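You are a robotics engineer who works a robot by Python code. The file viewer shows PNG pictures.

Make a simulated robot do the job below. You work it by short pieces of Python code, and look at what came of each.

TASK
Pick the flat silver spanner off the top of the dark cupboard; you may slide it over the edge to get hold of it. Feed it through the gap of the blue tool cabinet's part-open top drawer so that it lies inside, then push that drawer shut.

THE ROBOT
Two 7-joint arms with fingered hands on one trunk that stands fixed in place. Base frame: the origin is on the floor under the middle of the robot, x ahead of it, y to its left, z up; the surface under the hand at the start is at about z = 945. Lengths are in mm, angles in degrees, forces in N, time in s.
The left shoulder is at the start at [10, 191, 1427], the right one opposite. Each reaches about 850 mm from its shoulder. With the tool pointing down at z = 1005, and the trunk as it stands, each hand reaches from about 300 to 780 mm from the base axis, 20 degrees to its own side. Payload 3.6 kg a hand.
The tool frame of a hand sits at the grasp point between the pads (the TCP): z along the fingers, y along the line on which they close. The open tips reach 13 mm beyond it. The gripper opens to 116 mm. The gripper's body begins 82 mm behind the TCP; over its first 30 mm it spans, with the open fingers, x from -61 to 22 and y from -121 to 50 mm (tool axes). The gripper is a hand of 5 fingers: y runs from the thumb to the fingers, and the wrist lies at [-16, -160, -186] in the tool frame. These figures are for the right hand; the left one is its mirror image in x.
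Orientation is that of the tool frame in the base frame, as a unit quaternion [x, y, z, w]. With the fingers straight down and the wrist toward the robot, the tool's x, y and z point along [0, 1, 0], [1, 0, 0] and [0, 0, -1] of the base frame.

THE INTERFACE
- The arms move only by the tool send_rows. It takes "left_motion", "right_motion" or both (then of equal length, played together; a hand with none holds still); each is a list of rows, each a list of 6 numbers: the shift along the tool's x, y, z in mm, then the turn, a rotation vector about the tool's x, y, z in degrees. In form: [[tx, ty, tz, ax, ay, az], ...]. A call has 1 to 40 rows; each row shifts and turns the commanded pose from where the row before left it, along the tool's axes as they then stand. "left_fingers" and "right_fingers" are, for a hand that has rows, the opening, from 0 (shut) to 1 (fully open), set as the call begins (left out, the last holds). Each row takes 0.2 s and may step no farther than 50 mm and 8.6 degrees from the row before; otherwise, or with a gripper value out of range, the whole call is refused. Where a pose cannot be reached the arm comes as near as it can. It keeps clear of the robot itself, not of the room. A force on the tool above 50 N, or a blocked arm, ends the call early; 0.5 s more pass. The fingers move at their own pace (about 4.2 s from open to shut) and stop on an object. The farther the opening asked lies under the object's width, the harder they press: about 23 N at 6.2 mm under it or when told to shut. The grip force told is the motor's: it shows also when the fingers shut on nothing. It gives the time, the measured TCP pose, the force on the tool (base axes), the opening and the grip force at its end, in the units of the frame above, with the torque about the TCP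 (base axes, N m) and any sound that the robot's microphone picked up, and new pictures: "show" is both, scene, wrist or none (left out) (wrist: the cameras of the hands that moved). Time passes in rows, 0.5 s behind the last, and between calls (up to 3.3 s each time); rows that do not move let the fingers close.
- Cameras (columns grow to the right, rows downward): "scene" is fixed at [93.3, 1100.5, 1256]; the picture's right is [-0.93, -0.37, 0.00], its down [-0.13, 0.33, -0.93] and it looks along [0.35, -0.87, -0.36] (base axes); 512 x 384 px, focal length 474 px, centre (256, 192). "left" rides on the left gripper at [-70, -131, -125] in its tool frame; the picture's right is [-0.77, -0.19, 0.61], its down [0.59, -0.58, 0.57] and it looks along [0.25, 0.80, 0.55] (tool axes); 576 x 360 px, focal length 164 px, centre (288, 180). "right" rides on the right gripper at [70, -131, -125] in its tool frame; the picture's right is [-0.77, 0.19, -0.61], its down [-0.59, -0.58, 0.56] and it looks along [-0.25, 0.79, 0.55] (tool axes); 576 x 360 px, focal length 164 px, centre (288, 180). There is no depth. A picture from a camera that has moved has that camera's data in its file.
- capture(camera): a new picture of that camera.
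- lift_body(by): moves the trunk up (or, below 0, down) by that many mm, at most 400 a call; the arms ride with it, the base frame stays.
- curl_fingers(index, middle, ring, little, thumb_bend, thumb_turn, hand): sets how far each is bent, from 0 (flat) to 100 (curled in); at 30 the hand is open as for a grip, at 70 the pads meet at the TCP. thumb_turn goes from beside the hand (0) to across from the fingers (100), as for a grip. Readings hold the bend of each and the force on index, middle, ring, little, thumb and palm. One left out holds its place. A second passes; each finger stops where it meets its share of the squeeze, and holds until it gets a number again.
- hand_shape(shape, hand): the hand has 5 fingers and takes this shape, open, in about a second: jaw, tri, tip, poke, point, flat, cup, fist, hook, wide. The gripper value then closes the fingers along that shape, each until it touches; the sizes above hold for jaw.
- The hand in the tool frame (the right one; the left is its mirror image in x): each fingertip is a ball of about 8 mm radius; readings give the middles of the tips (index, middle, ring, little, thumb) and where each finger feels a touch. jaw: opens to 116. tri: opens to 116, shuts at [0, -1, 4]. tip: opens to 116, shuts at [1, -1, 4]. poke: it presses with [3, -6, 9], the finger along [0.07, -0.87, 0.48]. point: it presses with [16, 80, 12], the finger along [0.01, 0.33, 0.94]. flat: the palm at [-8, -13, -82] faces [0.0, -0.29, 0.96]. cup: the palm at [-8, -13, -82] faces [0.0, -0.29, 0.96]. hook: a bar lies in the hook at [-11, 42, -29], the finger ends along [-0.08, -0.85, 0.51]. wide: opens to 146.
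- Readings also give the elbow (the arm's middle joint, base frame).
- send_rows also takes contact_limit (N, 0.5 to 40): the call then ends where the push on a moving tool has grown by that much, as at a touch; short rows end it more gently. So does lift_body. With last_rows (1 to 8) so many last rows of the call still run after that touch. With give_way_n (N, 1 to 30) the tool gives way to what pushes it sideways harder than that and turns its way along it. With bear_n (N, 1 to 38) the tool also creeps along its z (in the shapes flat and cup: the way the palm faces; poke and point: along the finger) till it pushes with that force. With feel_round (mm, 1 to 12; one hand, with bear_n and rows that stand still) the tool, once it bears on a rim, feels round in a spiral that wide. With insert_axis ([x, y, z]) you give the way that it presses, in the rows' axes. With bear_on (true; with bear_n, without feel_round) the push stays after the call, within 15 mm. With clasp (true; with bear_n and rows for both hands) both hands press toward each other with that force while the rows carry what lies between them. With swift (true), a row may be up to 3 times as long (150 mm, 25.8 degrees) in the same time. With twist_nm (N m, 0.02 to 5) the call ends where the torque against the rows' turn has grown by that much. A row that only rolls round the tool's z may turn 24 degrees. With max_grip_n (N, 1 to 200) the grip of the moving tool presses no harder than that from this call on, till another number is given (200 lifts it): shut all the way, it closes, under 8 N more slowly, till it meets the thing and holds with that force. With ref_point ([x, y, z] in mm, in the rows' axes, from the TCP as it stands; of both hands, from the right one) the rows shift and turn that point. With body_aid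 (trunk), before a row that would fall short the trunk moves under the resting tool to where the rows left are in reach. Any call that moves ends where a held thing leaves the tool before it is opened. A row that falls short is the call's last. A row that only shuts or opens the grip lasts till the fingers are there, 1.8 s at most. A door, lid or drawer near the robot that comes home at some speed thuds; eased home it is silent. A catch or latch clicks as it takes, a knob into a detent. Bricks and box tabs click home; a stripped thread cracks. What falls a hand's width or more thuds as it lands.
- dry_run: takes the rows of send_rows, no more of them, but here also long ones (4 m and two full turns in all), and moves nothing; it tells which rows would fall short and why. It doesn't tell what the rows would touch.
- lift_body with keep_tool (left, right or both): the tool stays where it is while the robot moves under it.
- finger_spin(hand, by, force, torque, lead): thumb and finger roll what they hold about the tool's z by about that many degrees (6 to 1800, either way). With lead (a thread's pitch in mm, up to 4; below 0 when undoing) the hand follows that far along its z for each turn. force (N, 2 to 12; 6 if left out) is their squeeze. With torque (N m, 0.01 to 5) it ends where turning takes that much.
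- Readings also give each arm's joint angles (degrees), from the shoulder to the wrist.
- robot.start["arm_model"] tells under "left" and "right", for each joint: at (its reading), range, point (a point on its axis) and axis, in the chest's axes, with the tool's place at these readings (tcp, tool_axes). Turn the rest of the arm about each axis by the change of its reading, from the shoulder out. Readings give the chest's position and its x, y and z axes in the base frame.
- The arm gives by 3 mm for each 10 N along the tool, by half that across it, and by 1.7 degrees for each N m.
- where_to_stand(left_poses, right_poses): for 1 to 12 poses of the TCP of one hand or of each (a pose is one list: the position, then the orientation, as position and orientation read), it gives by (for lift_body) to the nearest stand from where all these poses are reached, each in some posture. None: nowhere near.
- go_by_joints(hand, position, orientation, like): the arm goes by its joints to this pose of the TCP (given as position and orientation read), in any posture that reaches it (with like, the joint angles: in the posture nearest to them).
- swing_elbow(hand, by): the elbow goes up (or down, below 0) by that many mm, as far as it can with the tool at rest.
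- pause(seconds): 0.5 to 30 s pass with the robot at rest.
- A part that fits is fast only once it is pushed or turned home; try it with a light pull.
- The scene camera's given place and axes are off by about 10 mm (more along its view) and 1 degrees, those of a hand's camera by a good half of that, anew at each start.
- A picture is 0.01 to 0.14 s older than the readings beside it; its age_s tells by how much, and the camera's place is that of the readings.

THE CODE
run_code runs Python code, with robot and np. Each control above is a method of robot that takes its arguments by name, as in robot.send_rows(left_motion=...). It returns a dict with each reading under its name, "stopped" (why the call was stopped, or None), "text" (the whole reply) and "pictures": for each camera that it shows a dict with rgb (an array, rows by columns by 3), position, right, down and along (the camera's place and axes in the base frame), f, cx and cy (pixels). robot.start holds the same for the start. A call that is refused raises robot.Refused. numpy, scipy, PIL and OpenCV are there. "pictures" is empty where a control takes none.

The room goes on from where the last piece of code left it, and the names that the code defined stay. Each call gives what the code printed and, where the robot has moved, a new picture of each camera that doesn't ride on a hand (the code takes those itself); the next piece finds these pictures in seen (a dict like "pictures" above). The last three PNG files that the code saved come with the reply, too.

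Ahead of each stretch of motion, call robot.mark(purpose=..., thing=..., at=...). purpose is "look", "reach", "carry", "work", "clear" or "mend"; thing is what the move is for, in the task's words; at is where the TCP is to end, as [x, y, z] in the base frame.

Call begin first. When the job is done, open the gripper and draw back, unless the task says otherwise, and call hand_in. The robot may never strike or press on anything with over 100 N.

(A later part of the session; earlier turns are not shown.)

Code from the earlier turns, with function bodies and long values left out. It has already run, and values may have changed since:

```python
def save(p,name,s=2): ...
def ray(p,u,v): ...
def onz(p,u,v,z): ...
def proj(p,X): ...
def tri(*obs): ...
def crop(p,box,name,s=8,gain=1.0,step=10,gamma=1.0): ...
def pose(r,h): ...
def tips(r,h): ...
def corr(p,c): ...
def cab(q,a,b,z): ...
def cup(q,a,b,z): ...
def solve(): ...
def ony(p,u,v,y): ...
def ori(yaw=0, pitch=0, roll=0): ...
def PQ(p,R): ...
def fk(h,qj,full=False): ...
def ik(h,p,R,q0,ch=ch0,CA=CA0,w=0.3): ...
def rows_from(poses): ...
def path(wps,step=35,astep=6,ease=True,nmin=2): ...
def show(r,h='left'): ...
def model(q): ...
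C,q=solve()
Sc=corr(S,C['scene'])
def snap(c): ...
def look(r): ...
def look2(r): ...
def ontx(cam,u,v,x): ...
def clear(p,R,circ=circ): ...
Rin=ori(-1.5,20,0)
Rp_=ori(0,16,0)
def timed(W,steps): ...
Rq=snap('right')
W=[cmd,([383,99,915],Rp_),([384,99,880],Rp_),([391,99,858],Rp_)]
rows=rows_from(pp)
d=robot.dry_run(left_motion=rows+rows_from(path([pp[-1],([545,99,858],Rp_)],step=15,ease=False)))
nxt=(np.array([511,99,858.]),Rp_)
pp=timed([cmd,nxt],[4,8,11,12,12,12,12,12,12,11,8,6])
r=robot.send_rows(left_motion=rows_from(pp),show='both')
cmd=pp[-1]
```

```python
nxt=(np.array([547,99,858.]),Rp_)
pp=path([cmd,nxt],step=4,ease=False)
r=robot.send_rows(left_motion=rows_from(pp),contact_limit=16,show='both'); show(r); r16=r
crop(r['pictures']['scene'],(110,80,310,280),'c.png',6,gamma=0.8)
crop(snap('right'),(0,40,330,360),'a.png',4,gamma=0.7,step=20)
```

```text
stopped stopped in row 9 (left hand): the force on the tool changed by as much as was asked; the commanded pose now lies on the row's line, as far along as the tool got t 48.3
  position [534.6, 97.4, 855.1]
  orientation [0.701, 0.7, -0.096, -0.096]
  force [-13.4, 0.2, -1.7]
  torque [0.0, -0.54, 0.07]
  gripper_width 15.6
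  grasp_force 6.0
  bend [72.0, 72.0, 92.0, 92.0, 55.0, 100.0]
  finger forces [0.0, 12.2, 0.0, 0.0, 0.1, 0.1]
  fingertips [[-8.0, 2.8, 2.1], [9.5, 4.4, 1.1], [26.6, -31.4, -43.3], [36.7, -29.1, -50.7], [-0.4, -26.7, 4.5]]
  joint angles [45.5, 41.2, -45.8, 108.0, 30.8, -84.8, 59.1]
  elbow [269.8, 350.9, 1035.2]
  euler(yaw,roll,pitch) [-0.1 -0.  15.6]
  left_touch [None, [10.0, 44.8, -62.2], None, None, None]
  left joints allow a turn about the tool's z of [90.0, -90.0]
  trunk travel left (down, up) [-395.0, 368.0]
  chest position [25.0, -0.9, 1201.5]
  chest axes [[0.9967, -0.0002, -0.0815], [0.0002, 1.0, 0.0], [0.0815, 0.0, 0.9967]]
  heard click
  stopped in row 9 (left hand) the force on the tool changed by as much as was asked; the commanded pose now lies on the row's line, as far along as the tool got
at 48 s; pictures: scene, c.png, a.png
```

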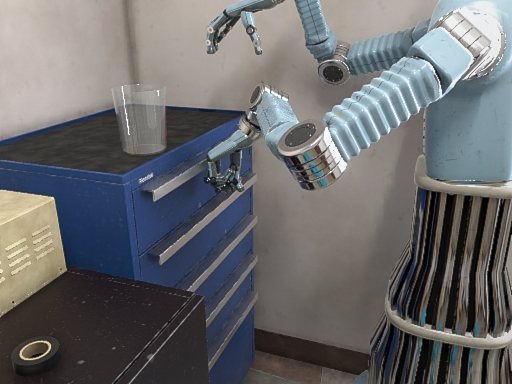

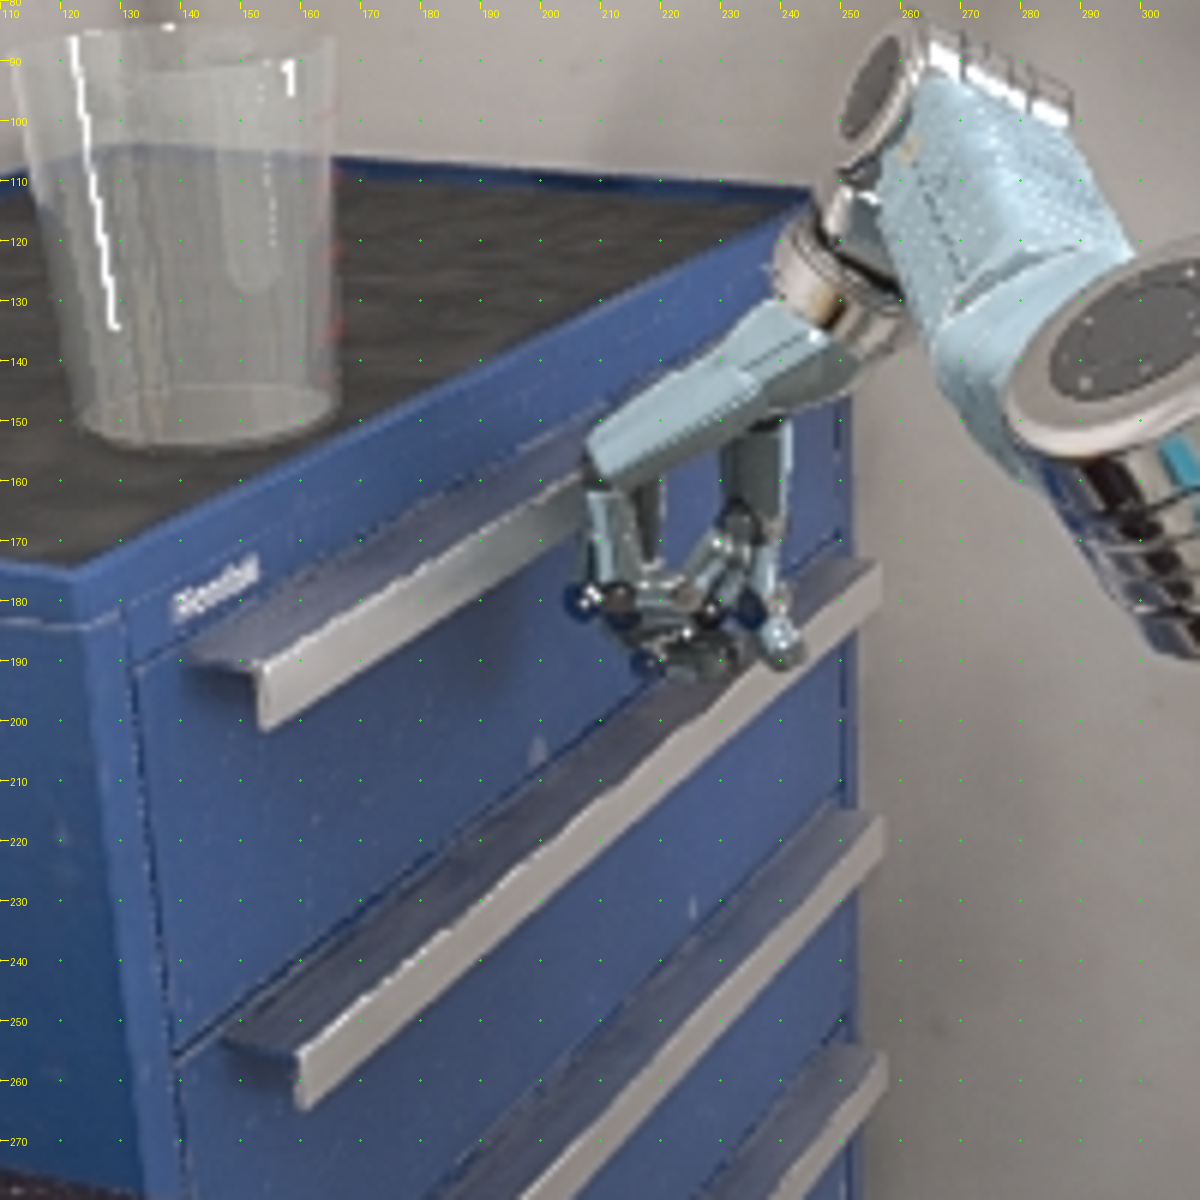

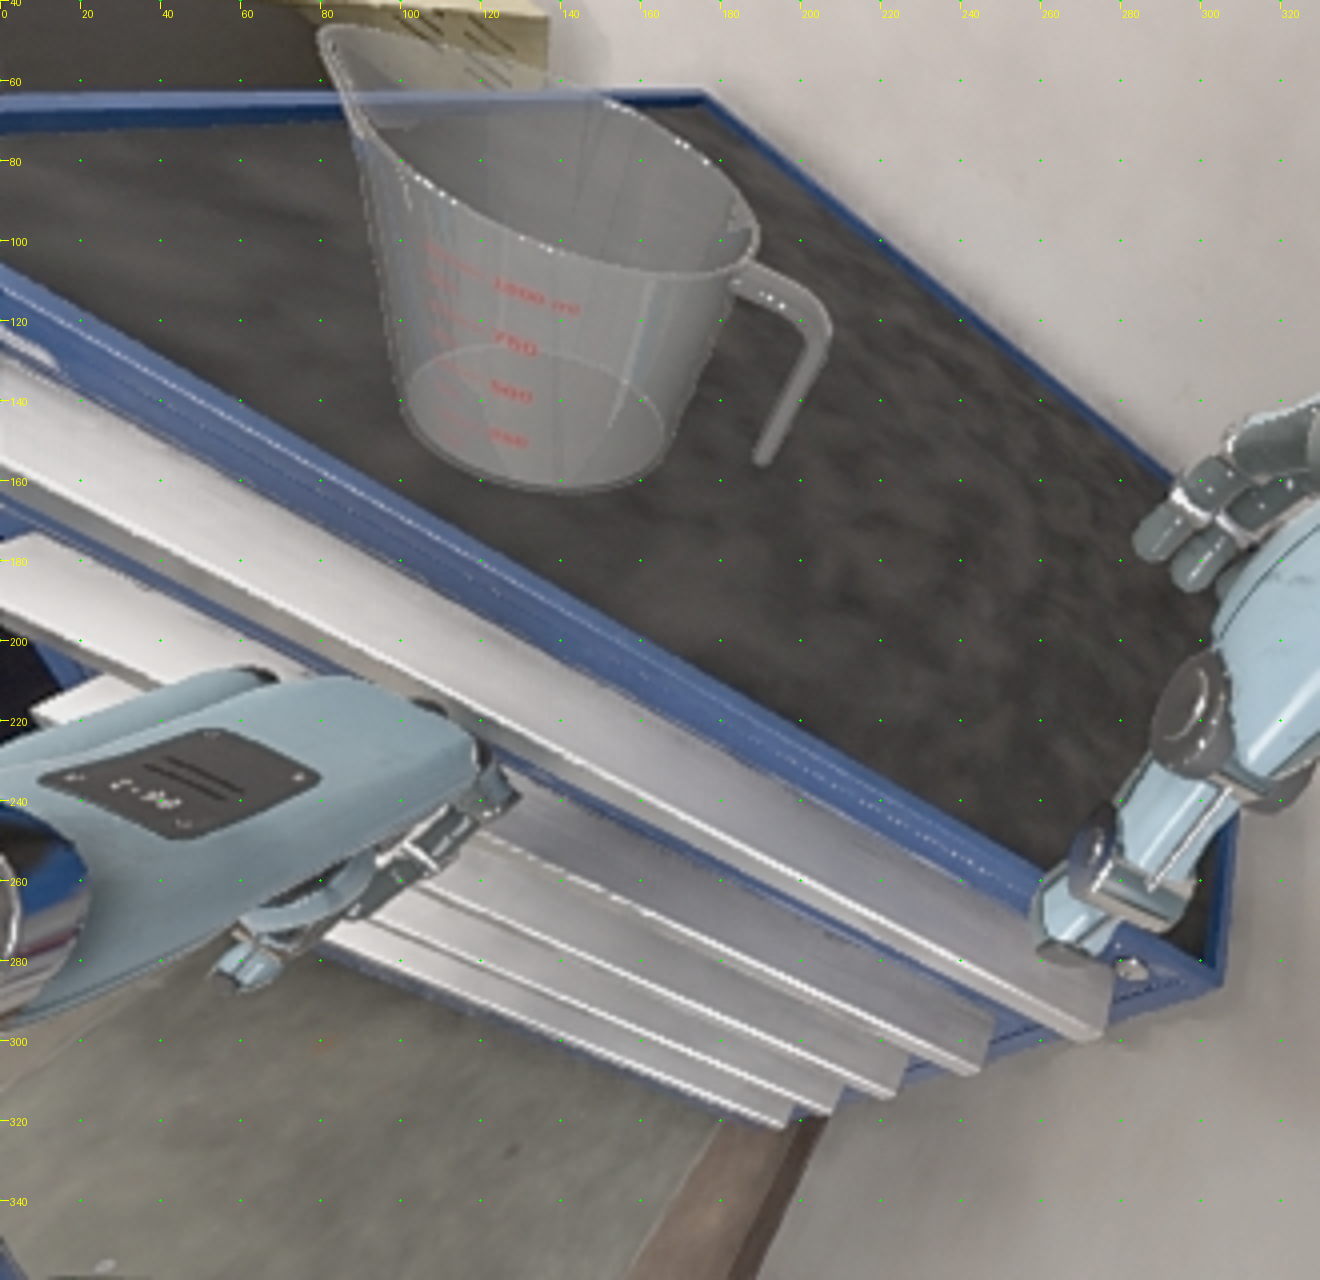

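```python
cmd=pose(r,'left')
pp=timed([cmd,([425,135,870],ori(0,6,0))],[10,20,24,24,20,14,8])
rows=rows_from(pp); d=robot.dry_run(left_motion=rows); print(d['text'][:80])
if d['text'].startswith('every'):
    robot.mark(purpose='clear',thing="tool cabinet's top drawer",at=[425,135,870])
    r=robot.send_rows(left_motion=rows,left_fingers=1.0,show='both'); show(r)
    crop(r['pictures']['scene'],(110,80,310,280),'c.png',6,gamma=0.8)
    save(r['pictures']['left'],'b.png',2)
    crop(snap('right'),(0,40,330,360),'a.png',4,gamma=0.7,step=20)
    print('handle corner if shut',proj(Sc,cab(q,-q['hx'],-q['hy'],q['hz'])))
```

```text
every row is in reach
left fingertips at the last pose, as now bent (base frame)
stopped None t 50.2
  position [429.9, 137.3, 873.2]
  orientation [0.707, 0.705, -0.039, -0.042]
  force [0.4, -0.2, 0.5]
  torque [0.03, -0.01, 0.02]
  gripper_width 115.9
  grasp_force 0.1
  bend [30.0, 30.0, 30.0, 31.0, 30.0, 98.0]
  finger forces [0.0, 0.0, 0.1, 0.0, 0.0, 0.0]
  fingertips [[-8.4, 66.0, 4.9], [9.3, 66.1, 4.2], [27.8, 66.8, 0.3], [44.4, 64.7, -18.3], [-0.8, -67.0, 4.1]]
  joint angles [29.5, 54.1, -45.4, 138.0, 16.9, -88.6, 69.6]
  elbow [186.2, 421.5, 1033.7]
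  euler(yaw,roll,pitch) [-0.2  0.2  6.6]
  left joints allow a turn about the tool's z of [50.0, -20.0]
  trunk travel left (down, up) [-395.0, 368.0]
  chest position [26.2, 1.4, 1201.8]
  chest axes [[0.9966, 0.0001, -0.0829], [-0.0001, 1.0, -0.0001], [0.0829, 0.0001, 0.9966]]
handle corner if shut [154.3 191.2]
at 50 s; pictures: scene, c.png, b.png, a.png
```

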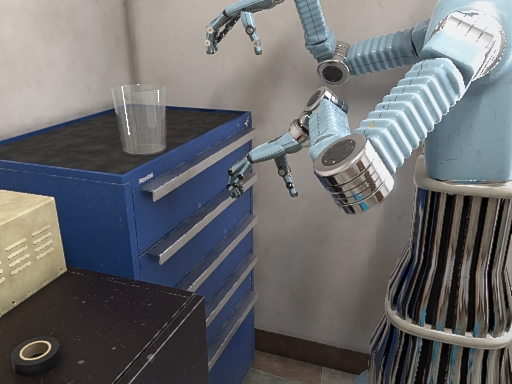

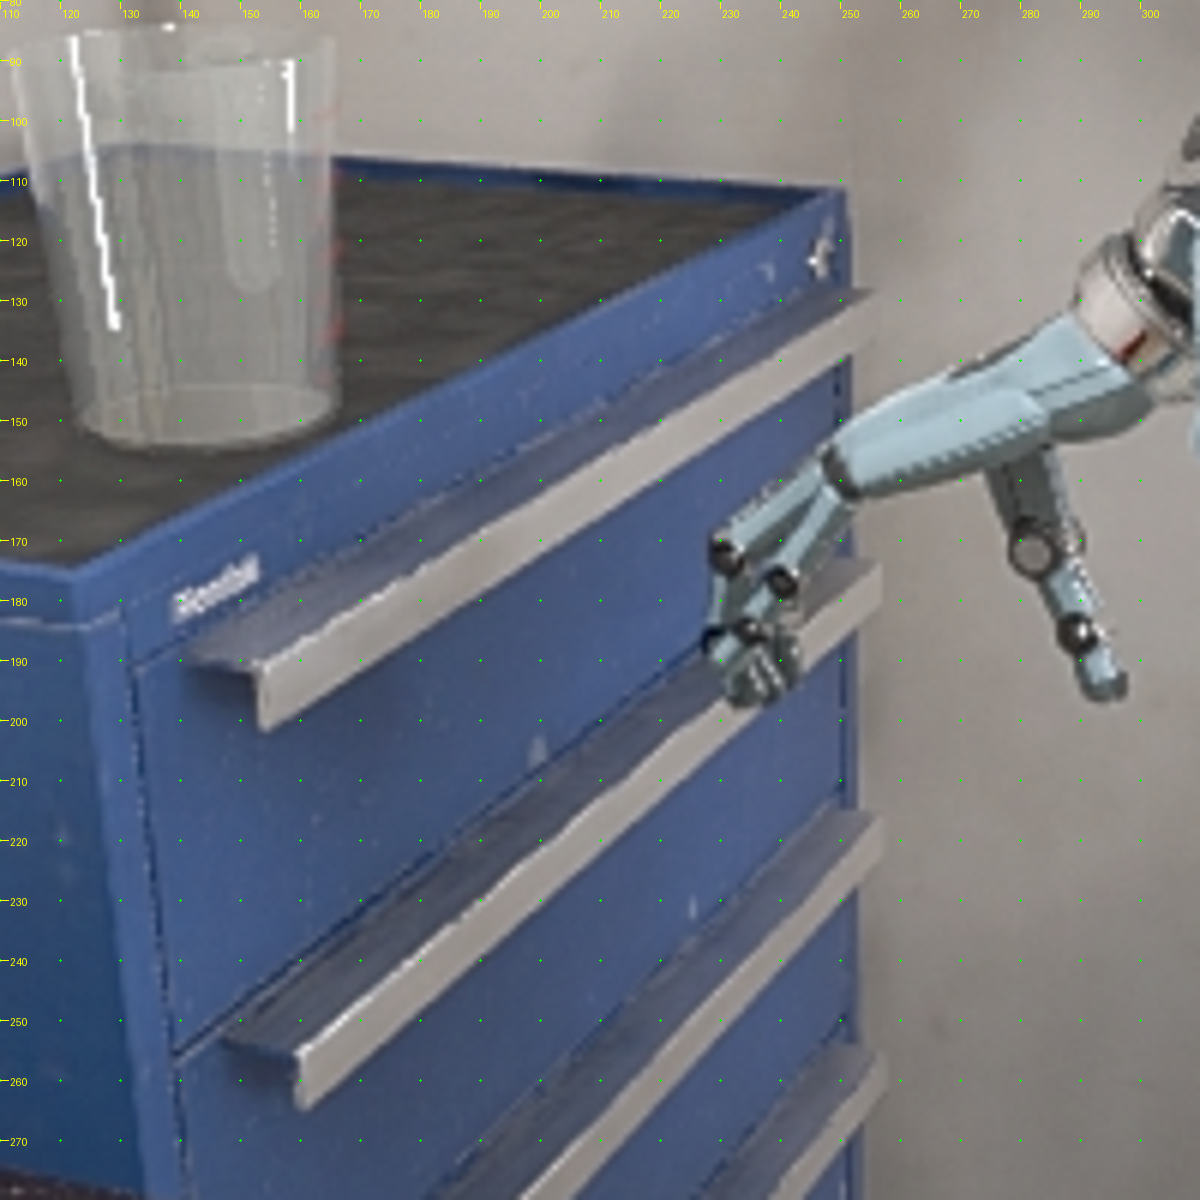

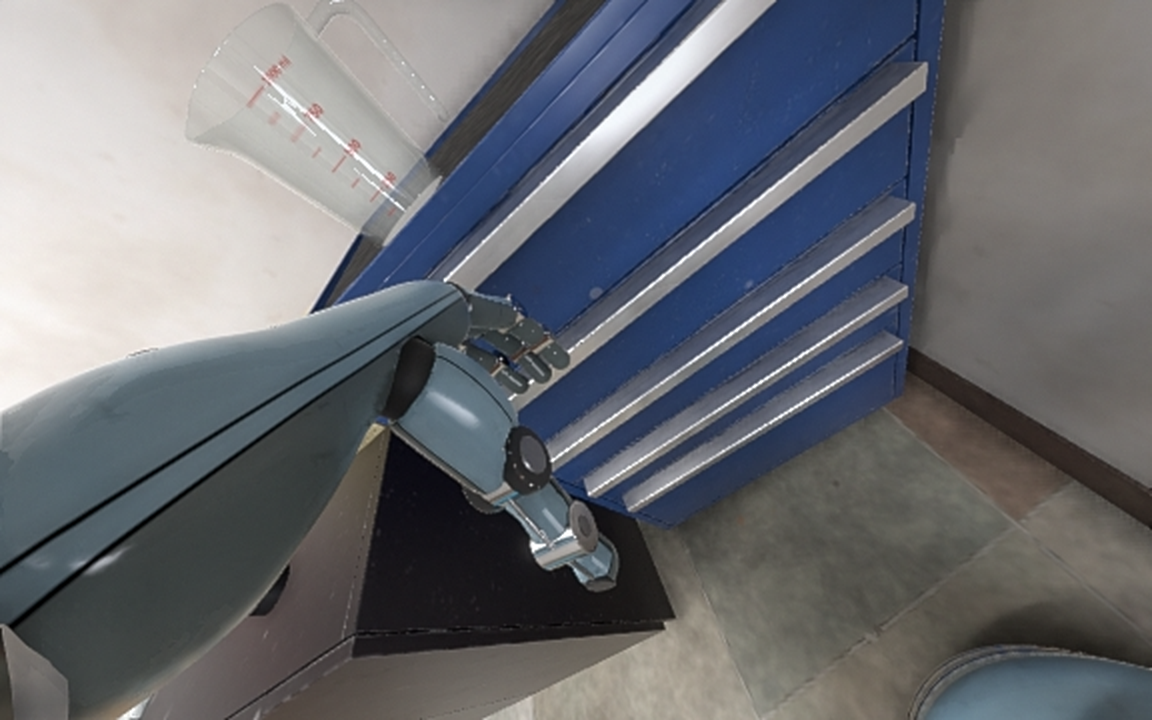

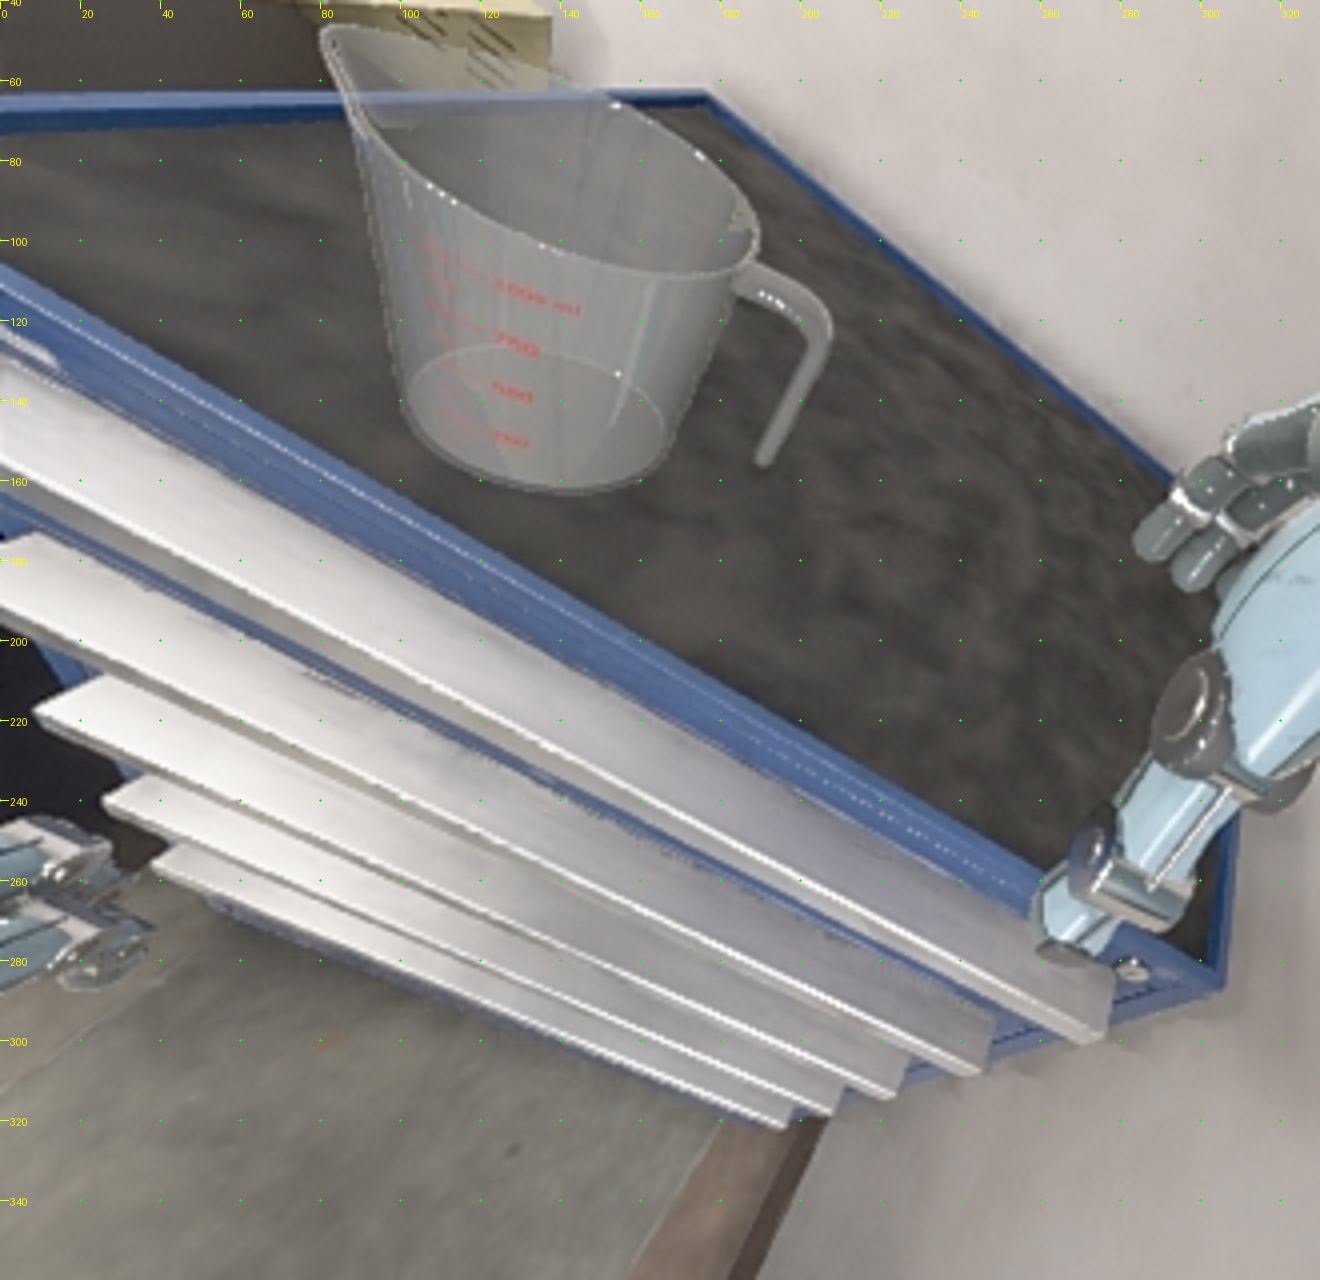

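Request:
hand_in()

```text
Handed in.
```

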